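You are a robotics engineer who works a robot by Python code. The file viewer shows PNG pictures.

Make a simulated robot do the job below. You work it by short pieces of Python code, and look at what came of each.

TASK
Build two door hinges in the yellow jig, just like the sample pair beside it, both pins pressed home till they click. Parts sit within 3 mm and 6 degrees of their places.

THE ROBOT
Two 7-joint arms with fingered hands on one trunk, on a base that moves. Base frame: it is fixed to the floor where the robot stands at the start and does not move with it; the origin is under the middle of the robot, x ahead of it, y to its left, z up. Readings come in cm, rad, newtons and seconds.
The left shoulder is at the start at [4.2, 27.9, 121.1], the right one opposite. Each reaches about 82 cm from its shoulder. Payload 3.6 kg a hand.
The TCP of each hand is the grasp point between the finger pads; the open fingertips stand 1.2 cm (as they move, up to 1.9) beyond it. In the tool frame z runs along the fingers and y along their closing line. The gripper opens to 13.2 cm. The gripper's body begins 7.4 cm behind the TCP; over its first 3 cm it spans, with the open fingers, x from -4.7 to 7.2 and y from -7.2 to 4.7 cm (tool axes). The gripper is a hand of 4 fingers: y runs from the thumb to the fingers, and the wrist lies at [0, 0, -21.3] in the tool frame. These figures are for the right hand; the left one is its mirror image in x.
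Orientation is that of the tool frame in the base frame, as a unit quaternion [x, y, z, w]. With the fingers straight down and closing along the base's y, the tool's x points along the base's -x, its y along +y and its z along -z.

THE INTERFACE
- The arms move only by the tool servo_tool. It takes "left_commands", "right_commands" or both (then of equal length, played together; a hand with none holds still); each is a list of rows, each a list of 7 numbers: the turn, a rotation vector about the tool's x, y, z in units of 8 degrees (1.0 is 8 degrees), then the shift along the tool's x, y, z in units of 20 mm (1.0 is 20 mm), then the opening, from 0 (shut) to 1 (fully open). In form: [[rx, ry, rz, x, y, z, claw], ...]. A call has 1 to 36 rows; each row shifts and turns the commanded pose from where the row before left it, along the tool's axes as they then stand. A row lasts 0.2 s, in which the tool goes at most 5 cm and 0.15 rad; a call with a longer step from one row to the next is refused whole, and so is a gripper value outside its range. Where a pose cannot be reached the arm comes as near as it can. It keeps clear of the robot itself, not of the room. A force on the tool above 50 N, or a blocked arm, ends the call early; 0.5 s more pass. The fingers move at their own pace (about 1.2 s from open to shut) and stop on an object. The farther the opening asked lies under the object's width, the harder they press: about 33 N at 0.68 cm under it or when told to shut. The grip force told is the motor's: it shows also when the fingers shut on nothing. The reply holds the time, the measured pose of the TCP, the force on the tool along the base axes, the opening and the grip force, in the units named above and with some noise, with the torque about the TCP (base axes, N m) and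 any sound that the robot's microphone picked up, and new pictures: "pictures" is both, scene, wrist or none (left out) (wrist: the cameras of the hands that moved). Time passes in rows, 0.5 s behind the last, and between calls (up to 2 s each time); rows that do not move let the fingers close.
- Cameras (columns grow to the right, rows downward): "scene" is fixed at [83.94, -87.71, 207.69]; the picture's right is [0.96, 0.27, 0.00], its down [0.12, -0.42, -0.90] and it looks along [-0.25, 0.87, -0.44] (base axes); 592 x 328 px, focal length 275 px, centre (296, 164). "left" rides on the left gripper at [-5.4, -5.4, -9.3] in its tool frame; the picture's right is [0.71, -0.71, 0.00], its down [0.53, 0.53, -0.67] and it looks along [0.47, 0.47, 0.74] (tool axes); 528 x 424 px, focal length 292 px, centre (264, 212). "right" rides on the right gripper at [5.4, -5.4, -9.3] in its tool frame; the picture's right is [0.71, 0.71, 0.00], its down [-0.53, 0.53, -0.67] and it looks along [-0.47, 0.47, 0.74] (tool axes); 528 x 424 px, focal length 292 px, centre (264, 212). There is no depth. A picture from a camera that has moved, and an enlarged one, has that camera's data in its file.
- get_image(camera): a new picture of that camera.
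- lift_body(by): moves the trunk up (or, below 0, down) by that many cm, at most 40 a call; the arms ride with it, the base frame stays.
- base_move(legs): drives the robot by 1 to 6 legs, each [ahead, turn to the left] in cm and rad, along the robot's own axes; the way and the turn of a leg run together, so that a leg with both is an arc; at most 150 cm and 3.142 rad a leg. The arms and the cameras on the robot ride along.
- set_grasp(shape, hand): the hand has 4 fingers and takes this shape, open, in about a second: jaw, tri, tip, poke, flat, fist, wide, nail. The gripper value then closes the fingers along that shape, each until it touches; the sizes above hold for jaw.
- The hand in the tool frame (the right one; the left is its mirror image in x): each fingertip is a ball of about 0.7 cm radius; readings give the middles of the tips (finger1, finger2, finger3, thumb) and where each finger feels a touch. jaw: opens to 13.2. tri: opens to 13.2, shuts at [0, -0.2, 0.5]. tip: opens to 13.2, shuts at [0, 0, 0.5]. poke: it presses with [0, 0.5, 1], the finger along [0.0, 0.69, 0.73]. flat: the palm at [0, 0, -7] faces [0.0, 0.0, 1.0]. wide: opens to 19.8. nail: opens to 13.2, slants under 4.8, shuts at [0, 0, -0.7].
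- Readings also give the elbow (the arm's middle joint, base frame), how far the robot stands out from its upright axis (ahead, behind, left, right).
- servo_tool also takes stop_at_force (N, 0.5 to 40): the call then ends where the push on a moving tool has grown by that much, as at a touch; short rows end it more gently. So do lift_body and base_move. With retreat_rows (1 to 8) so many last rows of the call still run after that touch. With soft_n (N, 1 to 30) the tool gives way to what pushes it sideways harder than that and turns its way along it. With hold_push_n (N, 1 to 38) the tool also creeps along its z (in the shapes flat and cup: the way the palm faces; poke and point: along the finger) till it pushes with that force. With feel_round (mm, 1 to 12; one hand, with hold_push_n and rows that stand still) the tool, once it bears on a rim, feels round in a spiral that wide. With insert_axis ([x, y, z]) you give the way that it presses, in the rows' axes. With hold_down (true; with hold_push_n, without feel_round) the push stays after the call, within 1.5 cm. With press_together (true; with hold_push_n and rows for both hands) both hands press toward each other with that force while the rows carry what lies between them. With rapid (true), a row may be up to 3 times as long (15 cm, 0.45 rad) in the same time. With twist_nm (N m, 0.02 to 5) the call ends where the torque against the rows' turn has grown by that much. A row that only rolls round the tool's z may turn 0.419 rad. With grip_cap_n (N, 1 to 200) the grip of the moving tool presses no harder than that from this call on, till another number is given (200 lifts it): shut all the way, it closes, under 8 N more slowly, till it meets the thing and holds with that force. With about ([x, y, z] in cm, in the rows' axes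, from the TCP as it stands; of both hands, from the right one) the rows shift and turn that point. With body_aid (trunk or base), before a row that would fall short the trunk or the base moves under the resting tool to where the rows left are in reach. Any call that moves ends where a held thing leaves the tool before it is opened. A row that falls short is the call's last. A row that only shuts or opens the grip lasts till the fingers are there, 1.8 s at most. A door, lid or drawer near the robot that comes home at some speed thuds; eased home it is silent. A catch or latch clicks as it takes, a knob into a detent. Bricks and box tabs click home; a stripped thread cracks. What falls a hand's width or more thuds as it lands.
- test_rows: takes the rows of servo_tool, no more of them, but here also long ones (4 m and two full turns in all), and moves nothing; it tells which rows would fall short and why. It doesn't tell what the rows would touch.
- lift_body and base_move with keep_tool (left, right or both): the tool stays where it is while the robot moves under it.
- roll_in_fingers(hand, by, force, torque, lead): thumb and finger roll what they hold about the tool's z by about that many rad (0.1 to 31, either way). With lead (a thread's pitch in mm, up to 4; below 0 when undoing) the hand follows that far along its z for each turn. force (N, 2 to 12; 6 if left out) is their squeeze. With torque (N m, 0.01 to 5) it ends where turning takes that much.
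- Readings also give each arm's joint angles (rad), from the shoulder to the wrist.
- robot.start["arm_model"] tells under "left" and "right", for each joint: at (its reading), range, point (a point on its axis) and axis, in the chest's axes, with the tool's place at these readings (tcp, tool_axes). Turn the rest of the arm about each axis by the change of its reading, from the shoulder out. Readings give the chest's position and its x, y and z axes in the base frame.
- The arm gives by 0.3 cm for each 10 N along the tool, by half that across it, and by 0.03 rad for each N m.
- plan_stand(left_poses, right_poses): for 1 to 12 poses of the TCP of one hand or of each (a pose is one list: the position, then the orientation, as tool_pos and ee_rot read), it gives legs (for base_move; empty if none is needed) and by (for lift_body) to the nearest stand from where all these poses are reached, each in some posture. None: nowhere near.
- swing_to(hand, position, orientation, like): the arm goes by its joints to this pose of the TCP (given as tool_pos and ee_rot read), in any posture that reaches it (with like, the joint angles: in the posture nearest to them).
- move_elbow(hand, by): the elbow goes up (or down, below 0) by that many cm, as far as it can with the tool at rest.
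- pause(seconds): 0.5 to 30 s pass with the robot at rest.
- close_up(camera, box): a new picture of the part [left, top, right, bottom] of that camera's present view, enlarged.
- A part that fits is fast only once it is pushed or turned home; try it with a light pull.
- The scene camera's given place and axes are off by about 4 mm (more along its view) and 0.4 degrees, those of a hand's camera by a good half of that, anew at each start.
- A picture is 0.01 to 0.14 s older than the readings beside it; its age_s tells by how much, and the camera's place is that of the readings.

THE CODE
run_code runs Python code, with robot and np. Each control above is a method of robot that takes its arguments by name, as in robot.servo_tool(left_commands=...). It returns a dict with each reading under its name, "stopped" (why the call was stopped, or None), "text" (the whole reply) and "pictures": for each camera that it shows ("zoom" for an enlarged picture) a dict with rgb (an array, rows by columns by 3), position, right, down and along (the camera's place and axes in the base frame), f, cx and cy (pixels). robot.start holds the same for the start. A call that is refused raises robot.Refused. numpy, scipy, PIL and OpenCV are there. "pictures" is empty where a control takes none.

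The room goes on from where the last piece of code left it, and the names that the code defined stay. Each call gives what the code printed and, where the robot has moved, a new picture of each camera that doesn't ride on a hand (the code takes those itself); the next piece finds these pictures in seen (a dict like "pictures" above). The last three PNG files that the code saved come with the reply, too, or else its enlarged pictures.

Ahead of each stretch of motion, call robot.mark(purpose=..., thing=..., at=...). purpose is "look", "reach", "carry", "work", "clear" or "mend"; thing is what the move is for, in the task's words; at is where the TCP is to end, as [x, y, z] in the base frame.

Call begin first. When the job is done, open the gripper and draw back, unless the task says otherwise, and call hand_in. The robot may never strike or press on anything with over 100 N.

Request:
begin()

```text
The code runs in /workdir/runs/start0.
clock: 0.0
left_tool_pos: [33.95, 30.47, 113.9]
left_ee_rot: [-0.001, 1.0, 0.0, 0.0]
left_ft_force: [0.9, -0.3, -0.2]
left_torque: [0.04, -0.01, 0.02]
left_gripper_width: 13.2
left_grasp_force: 0.1
left_shape: jaw
left_fingertips: [[-7.31, 0.02, 0.45], [-0.03, 7.28, 0.49], [7.33, -0.07, 0.55], [0.02, -7.31, 0.46]]
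left_joint angles: [1.176, 1.339, -0.583, 2.182, -1.223, 1.925, -0.393]
left_elbow: [21.16, 54.18, 124.31]
right_tool_pos: [28.77, -4.13, 122.77]
right_ee_rot: [0.0, 1.0, 0.001, 0.0]
right_ft_force: [1.4, 1.2, -0.1]
right_torque: [0.0, 0.02, 0.01]
right_gripper_width: 13.18
right_grasp_force: 0.0
right_shape: jaw
right_fingertips: [[7.17, -0.01, 0.45], [0.02, 7.17, 0.5], [-7.2, 0.02, 0.56], [0.03, -7.26, 0.5]]
right_joint angles: [1.847, 0.574, -0.853, 1.876, 2.047, -1.904, 0.274]
right_elbow: [33.49, -30.26, 133.58]
trunk travel left (down, up): [-47.5, 20.1]
robot x, y, heading: [-0.24, -0.03, -0.001]
stands out: [41.9, 25.0, 61.1, 37.0]
chest position: [0.34, 0.03, 119.67]
chest axes: [[0.9999, -0.0001, -0.0156], [0.0001, 1.0, 0.0], [0.0156, 0.0, 0.9999]]
at 0 s; pictures: scene
```

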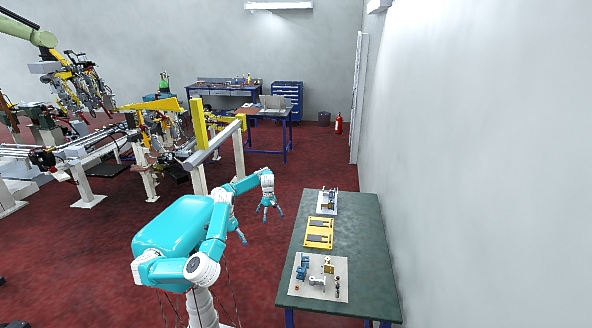

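```python
from PIL import Image
import json
def save(p,name,scale=1):
    im=Image.fromarray(p['rgb'])
    if scale!=1: im=im.resize((int(im.width*scale),int(im.height*scale)),Image.LANCZOS)
    im.save(name)
print(robot.start.keys())
print(robot.start['arm_model'])
r=robot.close_up(camera='scene',box=[270,180,390,320])
p=r['pictures']['zoom']; print({k:v for k,v in p.items() if k!='rgb'},p['rgb'].shape)
save(p,'a.png',2)
r=robot.close_up(camera='scene',box=[282,248,362,308])
p1=r['pictures']['zoom']; print({k:v for k,v in p1.items() if k!='rgb'},p1['rgb'].shape)
save(p1,'b.png',2)
r=robot.close_up(camera='scene',box=[285,183,365,253])
p2=r['pictures']['zoom']; print({k:v for k,v in p2.items() if k!='rgb'},p2['rgb'].shape)
save(p2,'c.png',2)
```

```text
dict_keys(['stopped', 'text', 'clock', 'left_tool_pos', 'left_ee_rot', 'left_ft_force', 'left_torque', 'left_gripper_width', 'left_grasp_force', 'left_shape', 'left_fingertips', 'left_joint angles', 'left_elbow', 'right_tool_pos', 'right_ee_rot', 'right_ft_force', 'right_torque', 'right_gripper_width', 'right_grasp_force', 'right_shape', 'right_fingertips', 'right_joint angles', 'right_elbow', 'trunk travel left (down, up)', 'robot x, y, heading', 'stands out', 'chest position', 'chest axes', 'pictures', 'arm_model'])
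{'left': {'at': [1.17722, 1.33902, -0.58381, 2.18131, -1.2233, 1.9258, -0.39183], 'range': [[-1.15192, 2.96706], [-0.40143, 2.56563], [-2.56563, 2.56563], [0.03491, 2.51327], [-2.86234, 2.86234], [-2.00713, 2.00713], [-3.00197, 3.00197]], 'point': [[1.9, 21.45, 0.15], [3.76, 27.89, 1.34], [8.14, 36.13, 1.98], [20.58, 54.09, 4.9], [26.22, 47.47, 9.13], [33.13, 30.51, 16.05], [33.22, 30.5, 10.55]], 'axis': [[0.0002, -0.9553, -0.2956], [0.3828, -0.273, 0.8826], [-0.4682, -0.8809, -0.0693], [0.4535, -0.1722, -0.8745], [-0.3529, 0.8663, -0.3536], [0.9239, 0.3823, 0.0144], [-0.0158, 0.0005, 0.9999]], 'slides': [False, False, False, False, False, False, False], 'tcp': [33.46, 30.5, -5.24], 'tool_axes': [[-0.9999, -0.0004, -0.0158], [-0.0004, 1.0, -0.0005], [0.0158, -0.0005, -0.9999]]}, 'right': {'at': [1.84603, 0.57439, -0.85416, 1.8764, 2.04814, -1.90328, 0.27471], 'range': [[-1.15192, 2.96706], [-0.40143, 2.56563], [-2.56563, 2.56563], [0.03491, 2.51327], [-2.86234, 2.86234], [-2.00713, 2.00713], [-3.00197, 3.00197]], 'point': [[1.9, -21.46, 0.15], [3.83, -27.51, 2.59], [12.5, -29.21, 5.69], [32.78, -30.56, 14.2], [32.96, -21.9, 18.48], [27.83, -4.08, 24.8], [27.92, -4.08, 19.3]], 'axis': [[-0.0002, -0.9554, 0.2955], [0.2726, -0.2844, -0.9192], [0.9261, -0.1816, 0.3308], [-0.3769, -0.4039, 0.8335], [-0.2617, 0.9097, 0.3224], [0.9624, 0.2714, 0.0155], [0.0161, 0.0002, -0.9999]], 'slides': [False, False, False, False, False, False, False], 'tcp': [28.18, -4.08, 3.51], 'tool_axes': [[-0.9999, 0.0, -0.0161], [0.0, 1.0, 0.0002], [0.0161, 0.0002, -0.9999]]}}
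{'position': array([ 83.94, -87.71, 207.69]), 'right': array([0.9619, 0.2734, 0.    ]), 'down': array([ 0.119 , -0.4186, -0.9003]), 'along': array([-0.2461,  0.866 , -0.4352]), 'f': 643.8, 'cx': 216.3, 'cy': -37.5, 'age_s': 0.114} (328, 592, 3)
{'position': array([ 83.94, -87.71, 207.69]), 'right': array([0.9619, 0.2734, 0.    ]), 'down': array([ 0.119 , -0.4186, -0.9003]), 'along': array([-0.2461,  0.866 , -0.4352]), 'f': 1502.2, 'cx': 153.9, 'cy': -459.2, 'age_s': 0.114} (328, 592, 3)
{'position': array([ 83.94, -87.71, 207.69]), 'right': array([0.9619, 0.2734, 0.    ]), 'down': array([ 0.119 , -0.4186, -0.9003]), 'along': array([-0.2461,  0.866 , -0.4352]), 'f': 1287.6, 'cx': 160.1, 'cy': -89.0, 'age_s': 0.114} (328, 592, 3)
at 0 s; pictures: a.png, b.png, c.png
```

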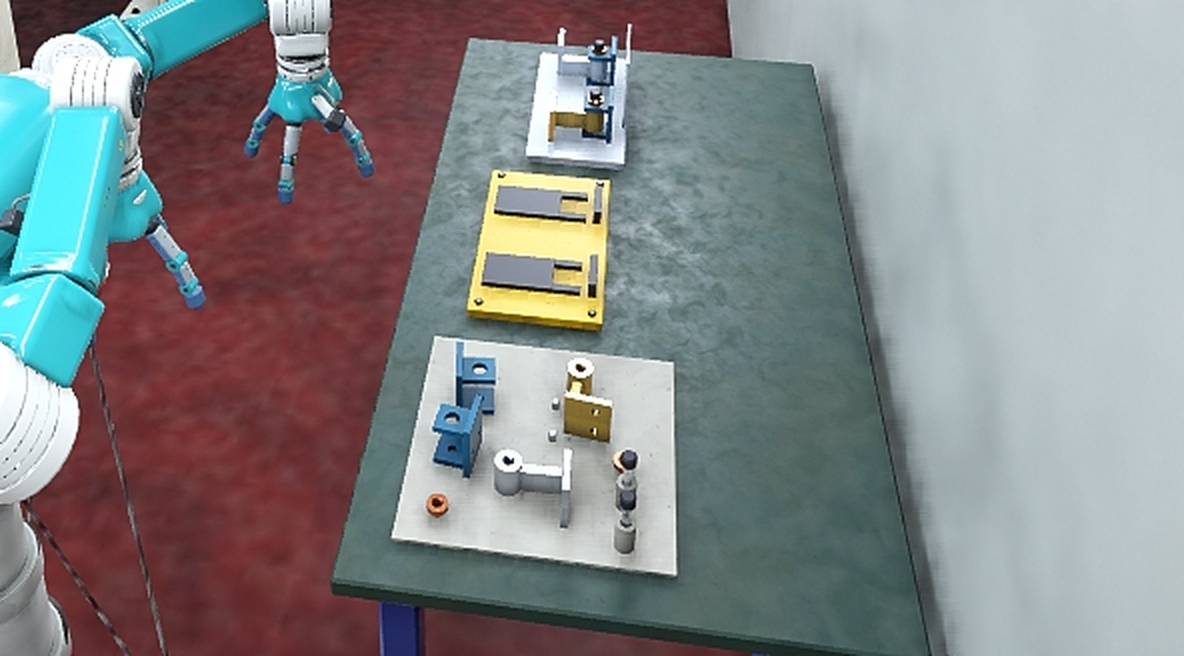

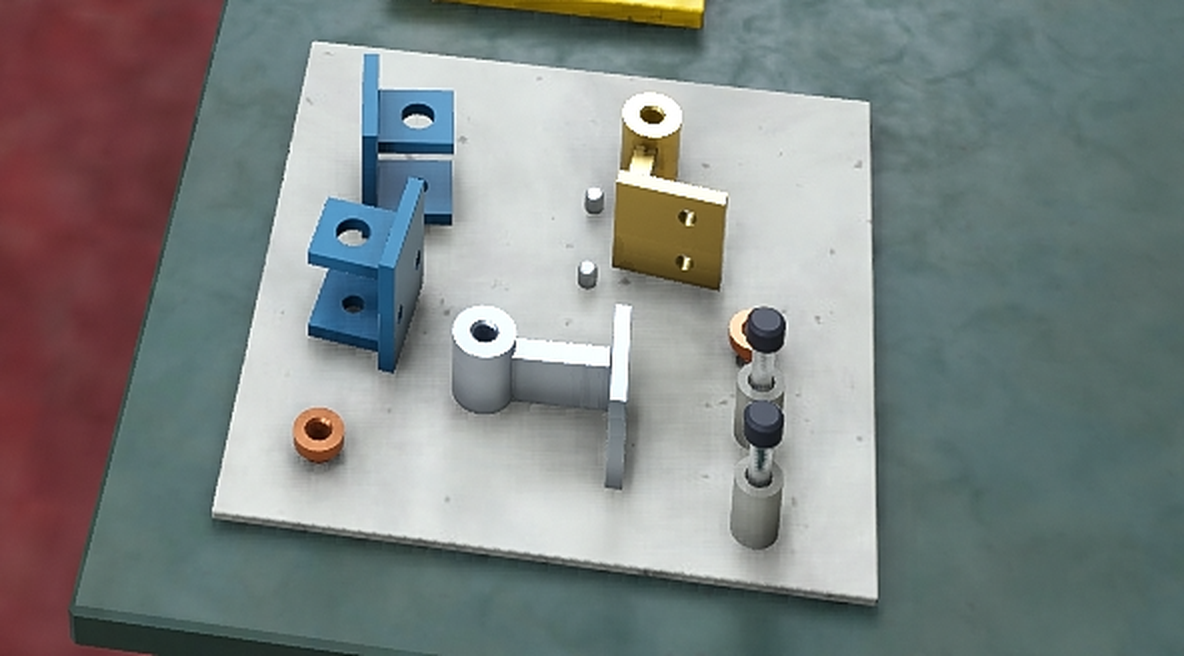

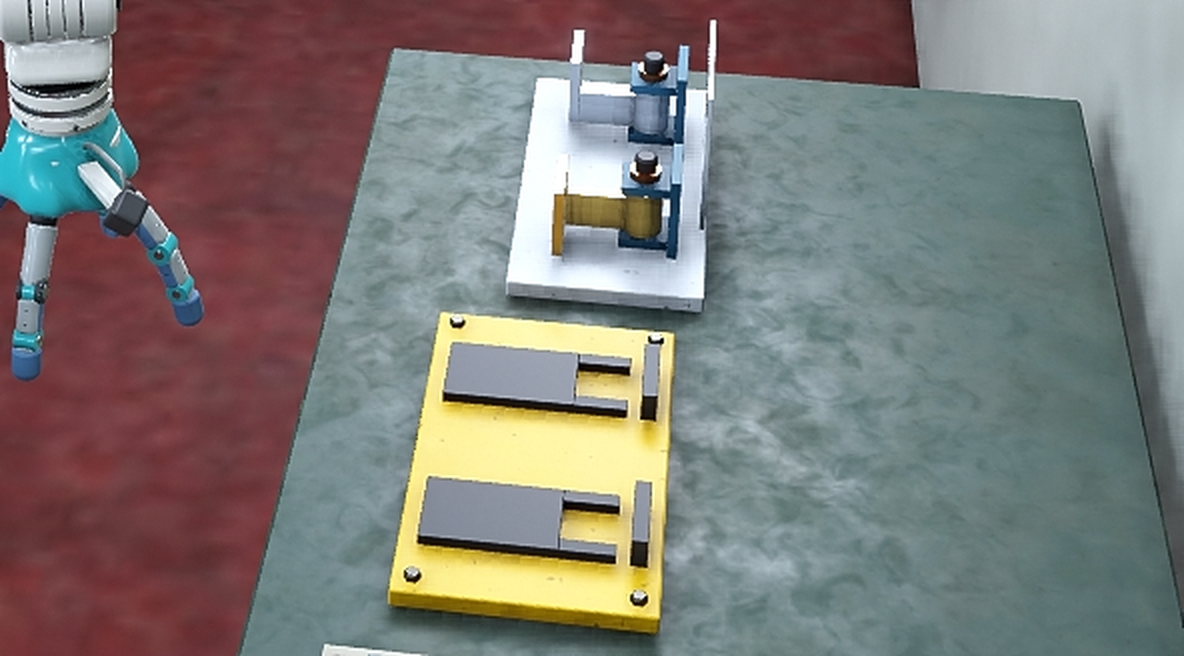

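```python
def zoom(cam,box,name=None,scale=2,n=1):
    acc=None
    for i in range(n):
        p=robot.close_up(camera=cam,box=box)['pictures']['zoom']
        acc=p['rgb'].astype(float) if acc is None else acc+p['rgb']
    p=dict(p); p['rgb']=(acc/n).round().astype(np.uint8)
    if name: save(p,name,scale)
    return p
zs=zoom('scene',[306,184,350,218],'a.png',2.5,3)
zj=zoom('scene',[296,213,346,253],'b.png',2.5,3)
print({k:v for k,v in zs.items() if k!='rgb'})
print({k:v for k,v in zj.items() if k!='rgb'})
l=robot.get_image(camera='left')['pictures']['left']; rr=robot.get_image(camera='right')['pictures']['right']
Image.fromarray(np.hstack([l['rgb'],rr['rgb']])).save('c.png')
print({k:v for k,v in l.items() if k!='rgb'})
print({k:v for k,v in rr.items() if k!='rgb'})
```

```text
{'position': array([ 83.94, -87.71, 207.69]), 'right': array([0.9619, 0.2734, 0.    ]), 'down': array([ 0.119 , -0.4186, -0.9003]), 'along': array([-0.2461,  0.866 , -0.4352]), 'f': 2651.0, 'cx': -12.7, 'cy': -192.9, 'age_s': 0.114}
{'position': array([ 83.94, -87.71, 207.69]), 'right': array([0.9619, 0.2734, 0.    ]), 'down': array([ 0.119 , -0.4186, -0.9003]), 'along': array([-0.2461,  0.866 , -0.4352]), 'f': 2253.4, 'cx': 91.0, 'cy': -401.8, 'age_s': 0.114}
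{'position': array([ 39.29,  25.13, 123.12]), 'right': array([-0.707 , -0.7073,  0.002 ]), 'down': array([-0.5257,  0.5274,  0.6674]), 'along': array([-0.4731,  0.4708, -0.7447]), 'f': 292.1, 'cx': 264.0, 'cy': 212.0, 'age_s': 0.024}
{'position': array([ 23.41,  -9.45, 131.93]), 'right': array([-7.072e-01,  7.070e-01,  6.000e-04]), 'down': array([0.5254, 0.525 , 0.6696]), 'along': array([ 0.473 ,  0.4739, -0.7427]), 'f': 292.1, 'cx': 264.0, 'cy': 212.0, 'age_s': 0.032}
at 0 s; pictures: a.png, b.png, c.png
```

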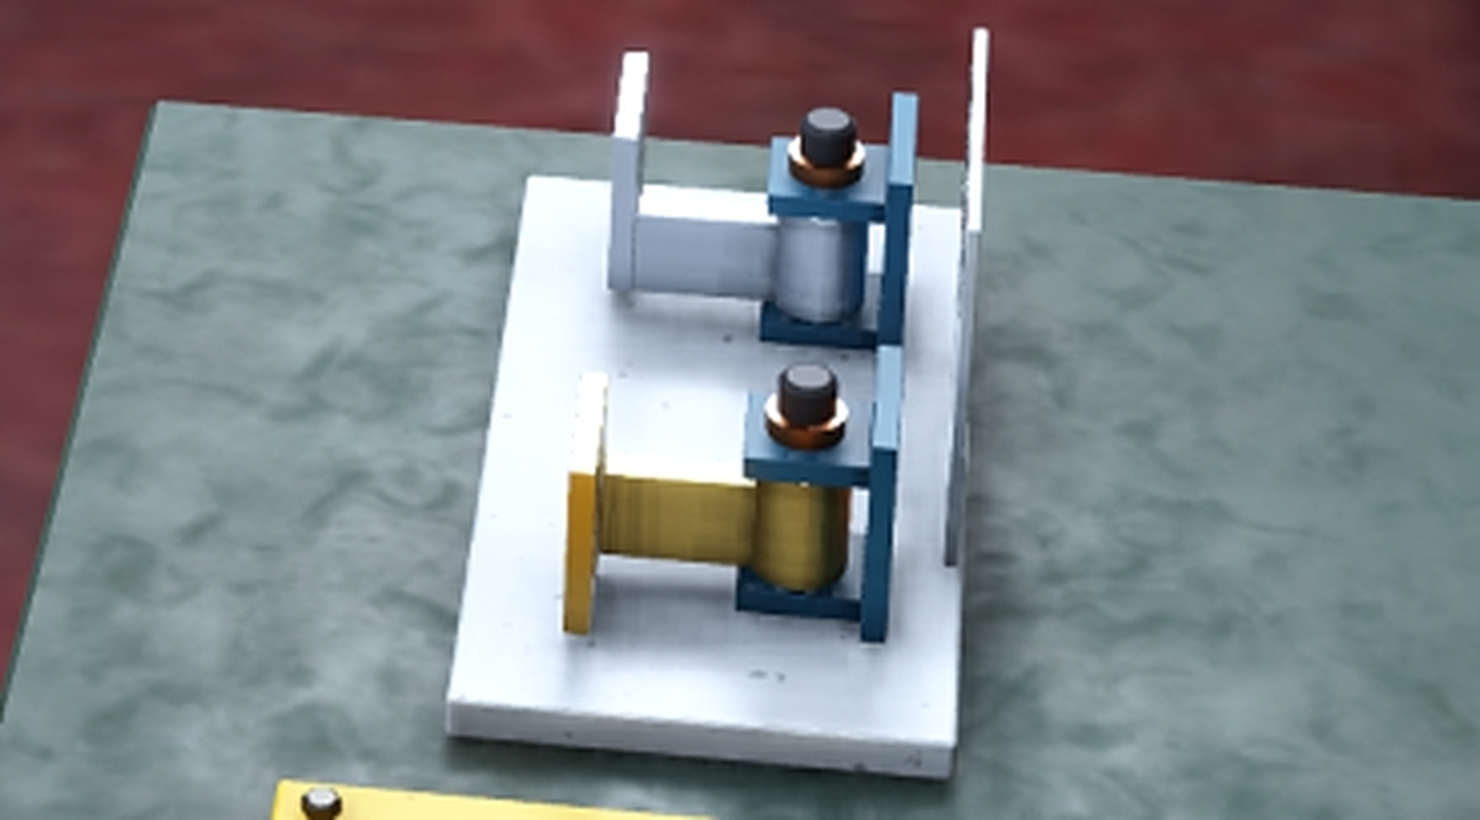

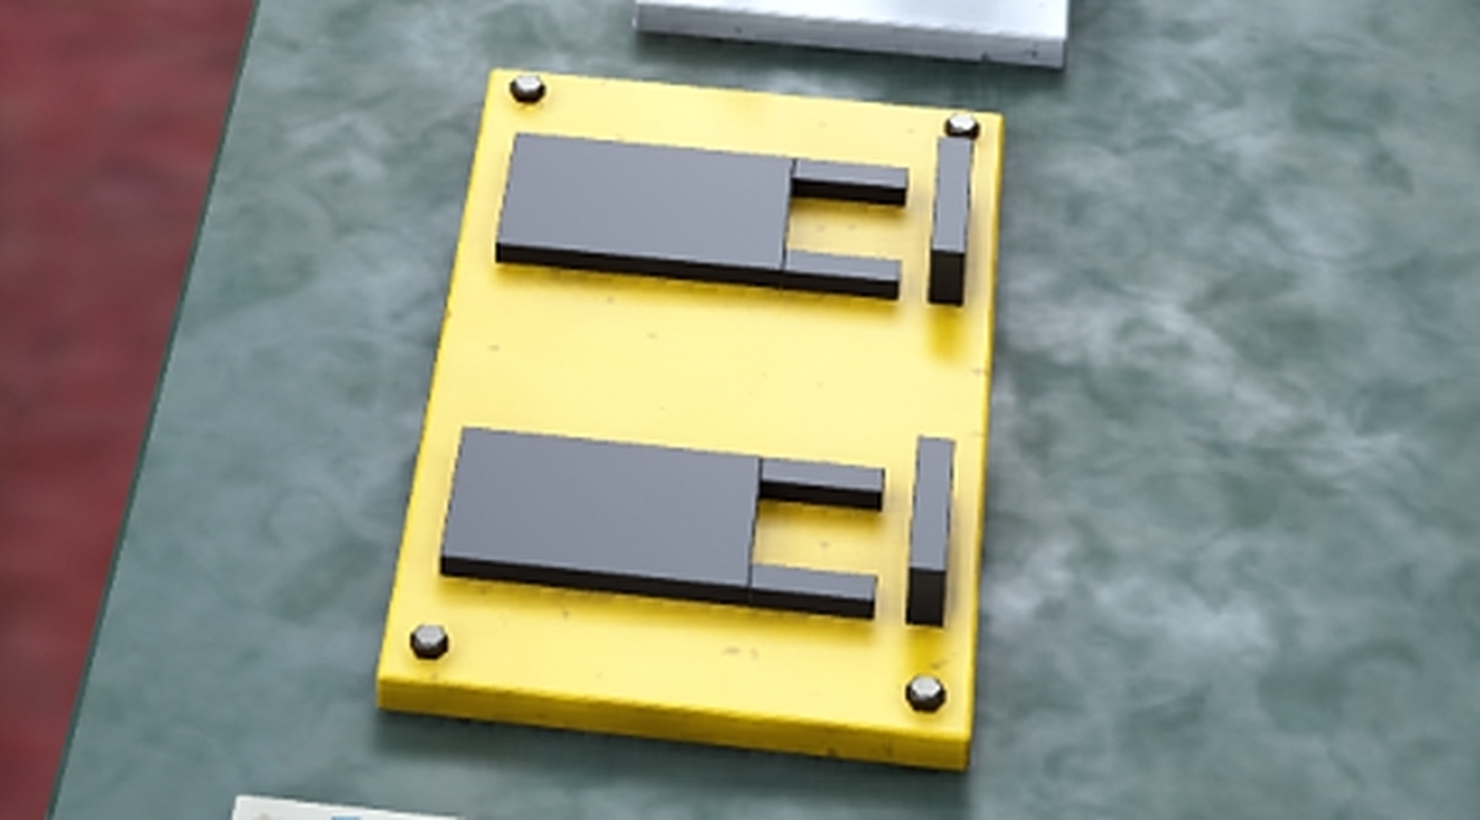

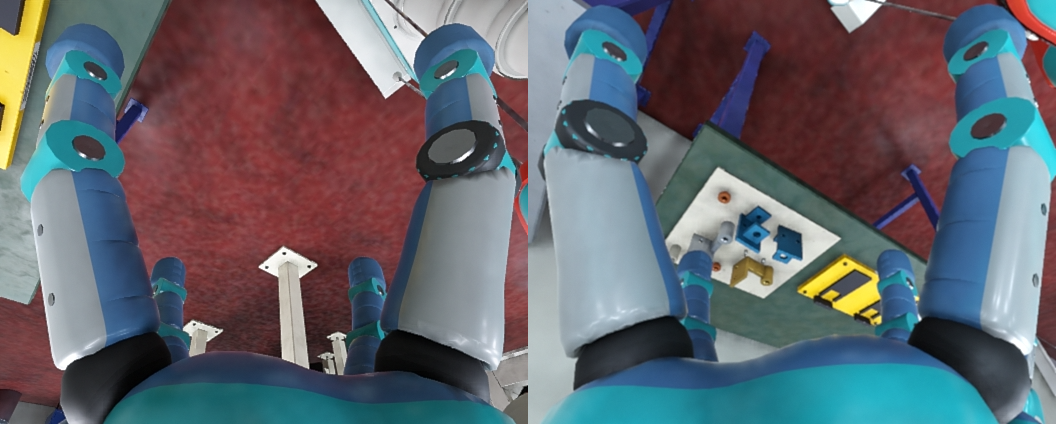

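```python
zr=zoom('right',[130,160,320,310],'a.png',2.5,3)
print({k:v for k,v in zr.items() if k!='rgb'},zr['rgb'].shape)
zr2=zoom('right',[260,235,380,335],'b.png',2.5,3)
print({k:v for k,v in zr2.items() if k!='rgb'})
zm=zoom('scene',[286,250,352,304],'c.png',2.5,3)
print({k:v for k,v in zm.items() if k!='rgb'})
```

```text
{'position': array([ 23.41,  -9.45, 131.93]), 'right': array([-7.072e-01,  7.070e-01,  6.000e-04]), 'down': array([0.5254, 0.525 , 0.6696]), 'along': array([ 0.473 ,  0.4739, -0.7427]), 'f': 811.8, 'cx': 372.4, 'cy': 148.1, 'age_s': 0.032} (424, 528, 3)
{'position': array([ 23.41,  -9.45, 131.93]), 'right': array([-7.072e-01,  7.070e-01,  6.000e-04]), 'down': array([0.5254, 0.525 , 0.6696]), 'along': array([ 0.473 ,  0.4739, -0.7427]), 'f': 1238.6, 'cx': 26.6, 'cy': -97.5, 'age_s': 0.032}
{'position': array([ 83.94, -87.71, 207.69]), 'right': array([0.9619, 0.2734, 0.    ]), 'down': array([ 0.119 , -0.4186, -0.9003]), 'along': array([-0.2461,  0.866 , -0.4352]), 'f': 1669.2, 'cx': 156.3, 'cy': -522.4, 'age_s': 0.114}
at 0 s; pictures: a.png, b.png, c.png
```

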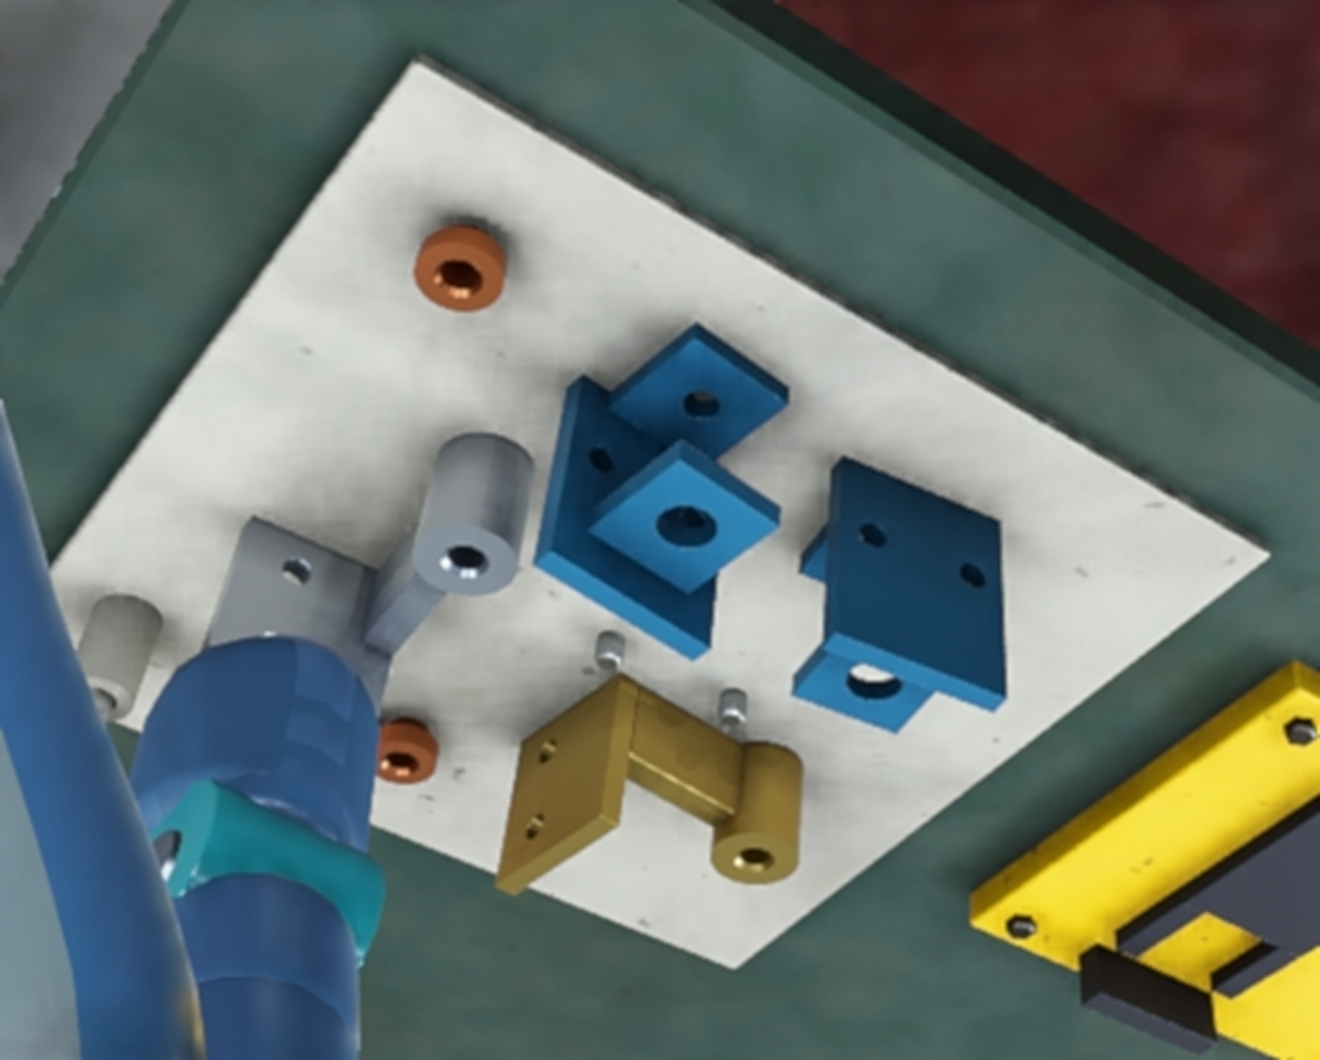

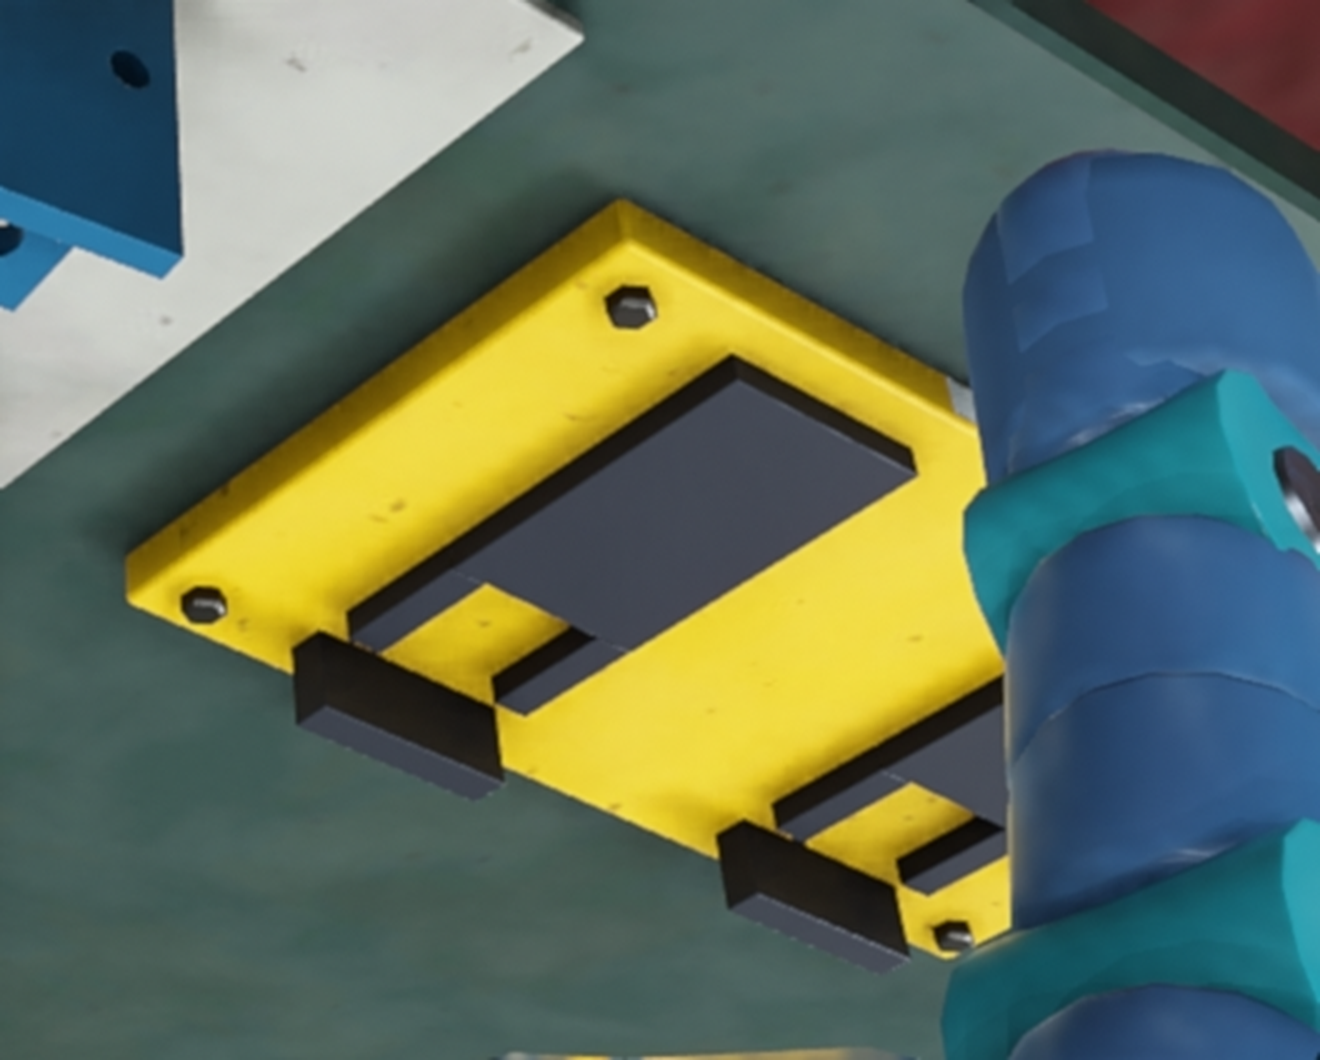

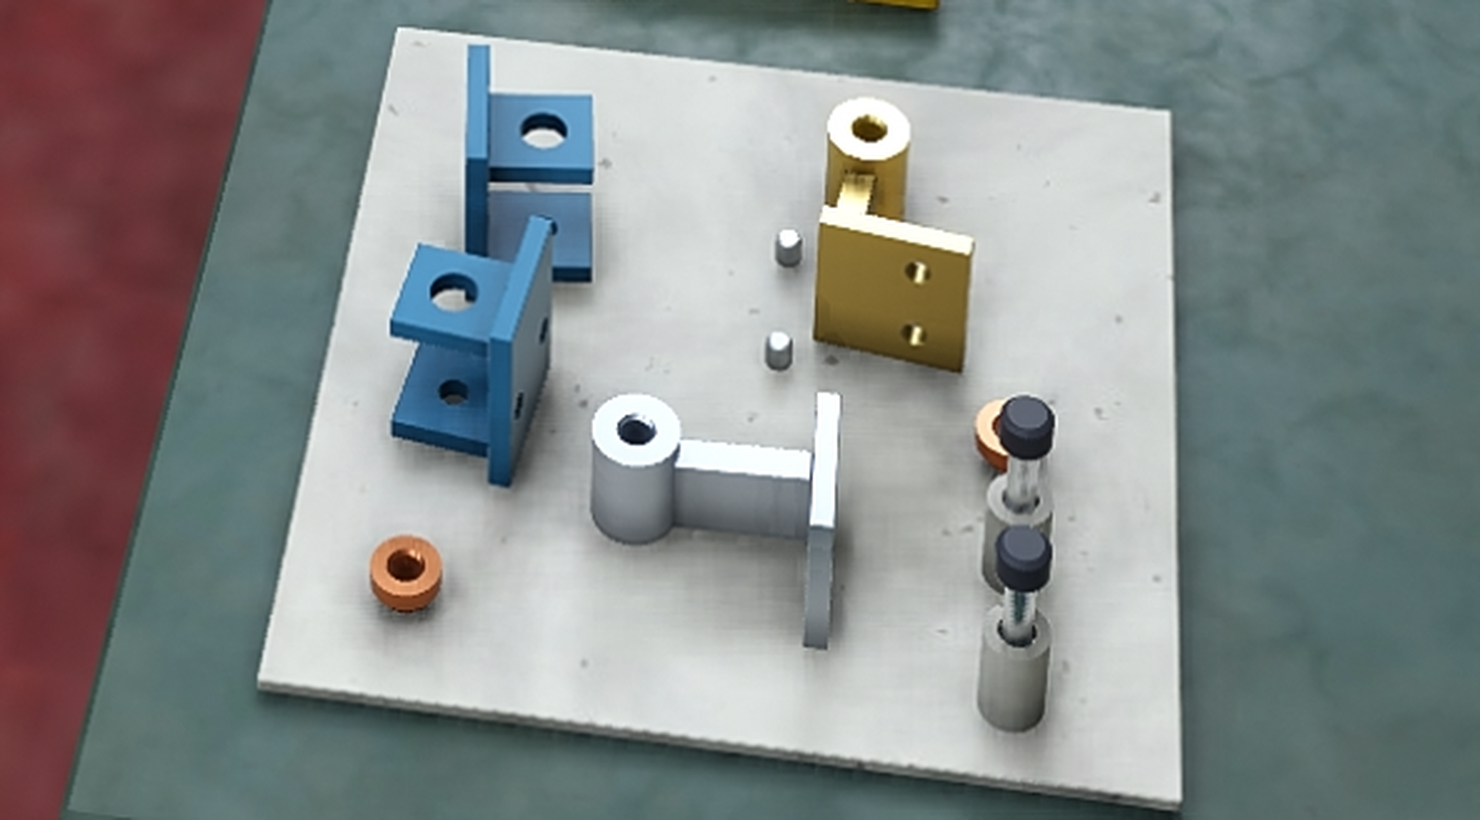

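```python
def ray(p,u,v,s=2.5):
    # u,v in the displayed (scaled) picture
    x=(u/s-p['cx'])/p['f']; y=(v/s-p['cy'])/p['f']
    d=np.array(p['along'])+x*np.array(p['right'])+y*np.array(p['down'])
    return np.array(p['position'],float), d/np.linalg.norm(d)
def onz(p,u,v,z,s=2.5):
    o,d=ray(p,u,v,s); return o+d*(z-o[2])/d[2]
def tri(*rays):
    A=np.zeros((3,3));b=np.zeros(3)
    for o,d in rays:
        M=np.eye(3)-np.outer(d,d);A+=M;b+=M@o
    X=np.linalg.solve(A,b)
    return X,[round(float(np.linalg.norm(np.cross(X-o,d))),2) for o,d in rays]
def proj(p,X,s=1):
    X=np.asarray(X,float)-np.array(p['position'])
    z=X@np.array(p['along'])
    return np.stack([(p['cx']+p['f']*(X@np.array(p['right']))/z)*s,(p['cy']+p['f']*(X@np.array(p['down']))/z)*s],-1)
np.set_printoptions(precision=2,suppress=True,linewidth=150)
pairs={'mat--':((258,681),(418,60)),'mat-+':((398,28),(1270,554)),'mat++':((1170,110),(735,968)),
'bush1 top':((406,566),(460,276)),
'brA top hole':((453,291),(686,526)),'brA bot hole':((453,391),(701,404)),
'brB top hole':((544,129),(873,680)),
'silver hole':((636,429),(464,560)),'gold hole':((869,128),(755,858)),
'peg1':((779,341),(609,656)),'peg2':((788,238),(733,712)),
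'gold pl top end':((973,239),(514,893)),
}
for k,(a,b) in pairs.items(): print(k,*tri(ray(zm,*a),ray(zr,*b)))
pj={'jig-- top':((377,677),(625,240)),'jig+- top':((970,738),(128,597)),'bolt--':((428,636),(631,311)),'bolt+-':((926,688),(205,609)),'bolt++':((961,123),(953,940)),
'pad1 --':((442,556),(735,381)),'pad1 -+':((463,428),(915,472)),'stop1 --':((909,569),(324,706)),'stop1 +-':((944,571),(297,724)),'stop1 -+':((919,437),(503,783)),
'rail1a end':((876,577),(380,651)),'rail1b end':((884,469),(526,715))}
for k,(a,b) in pj.items(): print(k,*tri(ray(zj,*a),ray(zr2,*b)))
```

```text
mat-- [53.35  2.26 88.46] [0.74, 0.74]
mat-+ [49.8  32.89 87.75] [0.66, 0.66]
mat++ [79.74 36.33 88.25] [0.64, 0.64]
bush1 top [57.23  6.75 89.91] [0.73, 0.73]
brA top hole [56.76 14.86 94.01] [0.69, 0.69]
brA bot hole [56.75 14.85 89.19] [0.72, 0.72]
brB top hole [58.02 23.22 93.83] [0.71, 0.71]
silver hole [63.89 12.3  92.31] [0.7, 0.7]
gold hole [69.22 28.35 92.08] [0.66, 0.66]
peg1 [67.46 20.13 89.2 ] [0.75, 0.75]
peg2 [66.87 25.04 89.09] [0.75, 0.75]
gold pl top end [73.91 22.05 94.19] [0.63, 0.63]
jig-- top [52.76 37.93 88.6 ] [0.66, 0.66]
jig+- top [70.26 40.11 88.72] [0.66, 0.66]
bolt-- [53.93 39.57 89.03] [0.67, 0.67]
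bolt+- [68.74 41.29 89.21] [0.65, 0.65]
bolt++ [65.41 69.26 88.89] [0.57, 0.57]
pad1 -- [53.58 42.85 89.34] [0.61, 0.61]
pad1 -+ [52.8  48.95 89.18] [0.61, 0.61]
stop1 -- [67.65 44.33 91.01] [0.58, 0.58]
stop1 +- [68.68 44.48 91.03] [0.59, 0.59]
stop1 -+ [66.95 50.47 90.9 ] [0.57, 0.57]
rail1a end [66.54 45.35 89.52] [0.6, 0.6]
rail1b end [65.93 50.42 89.42] [0.59, 0.59]
at 0 s; pictures: none, as the robot has not moved
```

```python
from scipy.spatial.transform import Rotation as Rot
def Rdown(yaw):  # fingers down, yaw in deg about base z from the start orientation
    return Rot.from_euler('z',yaw,degrees=True)*Rot.from_quat([0,1,0,0])
def pose(p,yaw): return [float(x) for x in p]+[float(x) for x in Rdown(yaw).as_quat()]
P=[pose([57,7,89.5],0),pose([76,9,96],0),pose([76,9,106],0),pose([72,22,93],0),pose([66,47,94],0),pose([64,63,94],0),pose([64,63,106],0),pose([55,23,94],0),pose([54,64,94],0)]
print(robot.plan_stand(left_poses=P))
z1=zoom('scene',[294,252,314,284],'a.png',2.5,3)
z2=zoom('scene',[306,252,344,300],'b.png',2.5,3)
```

```text
{'stopped': None, 'text': 'legs: [[0.0, 0.464], [16.77, 0.0], [0.0, -0.988]]\nby: 0.0', 'legs': [[0.0, 0.464], [16.77, 0.0], [0.0, -0.988]], 'by': 0.0, 'pictures': {}}
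at 0 s; pictures: scene, a.png, b.png
```

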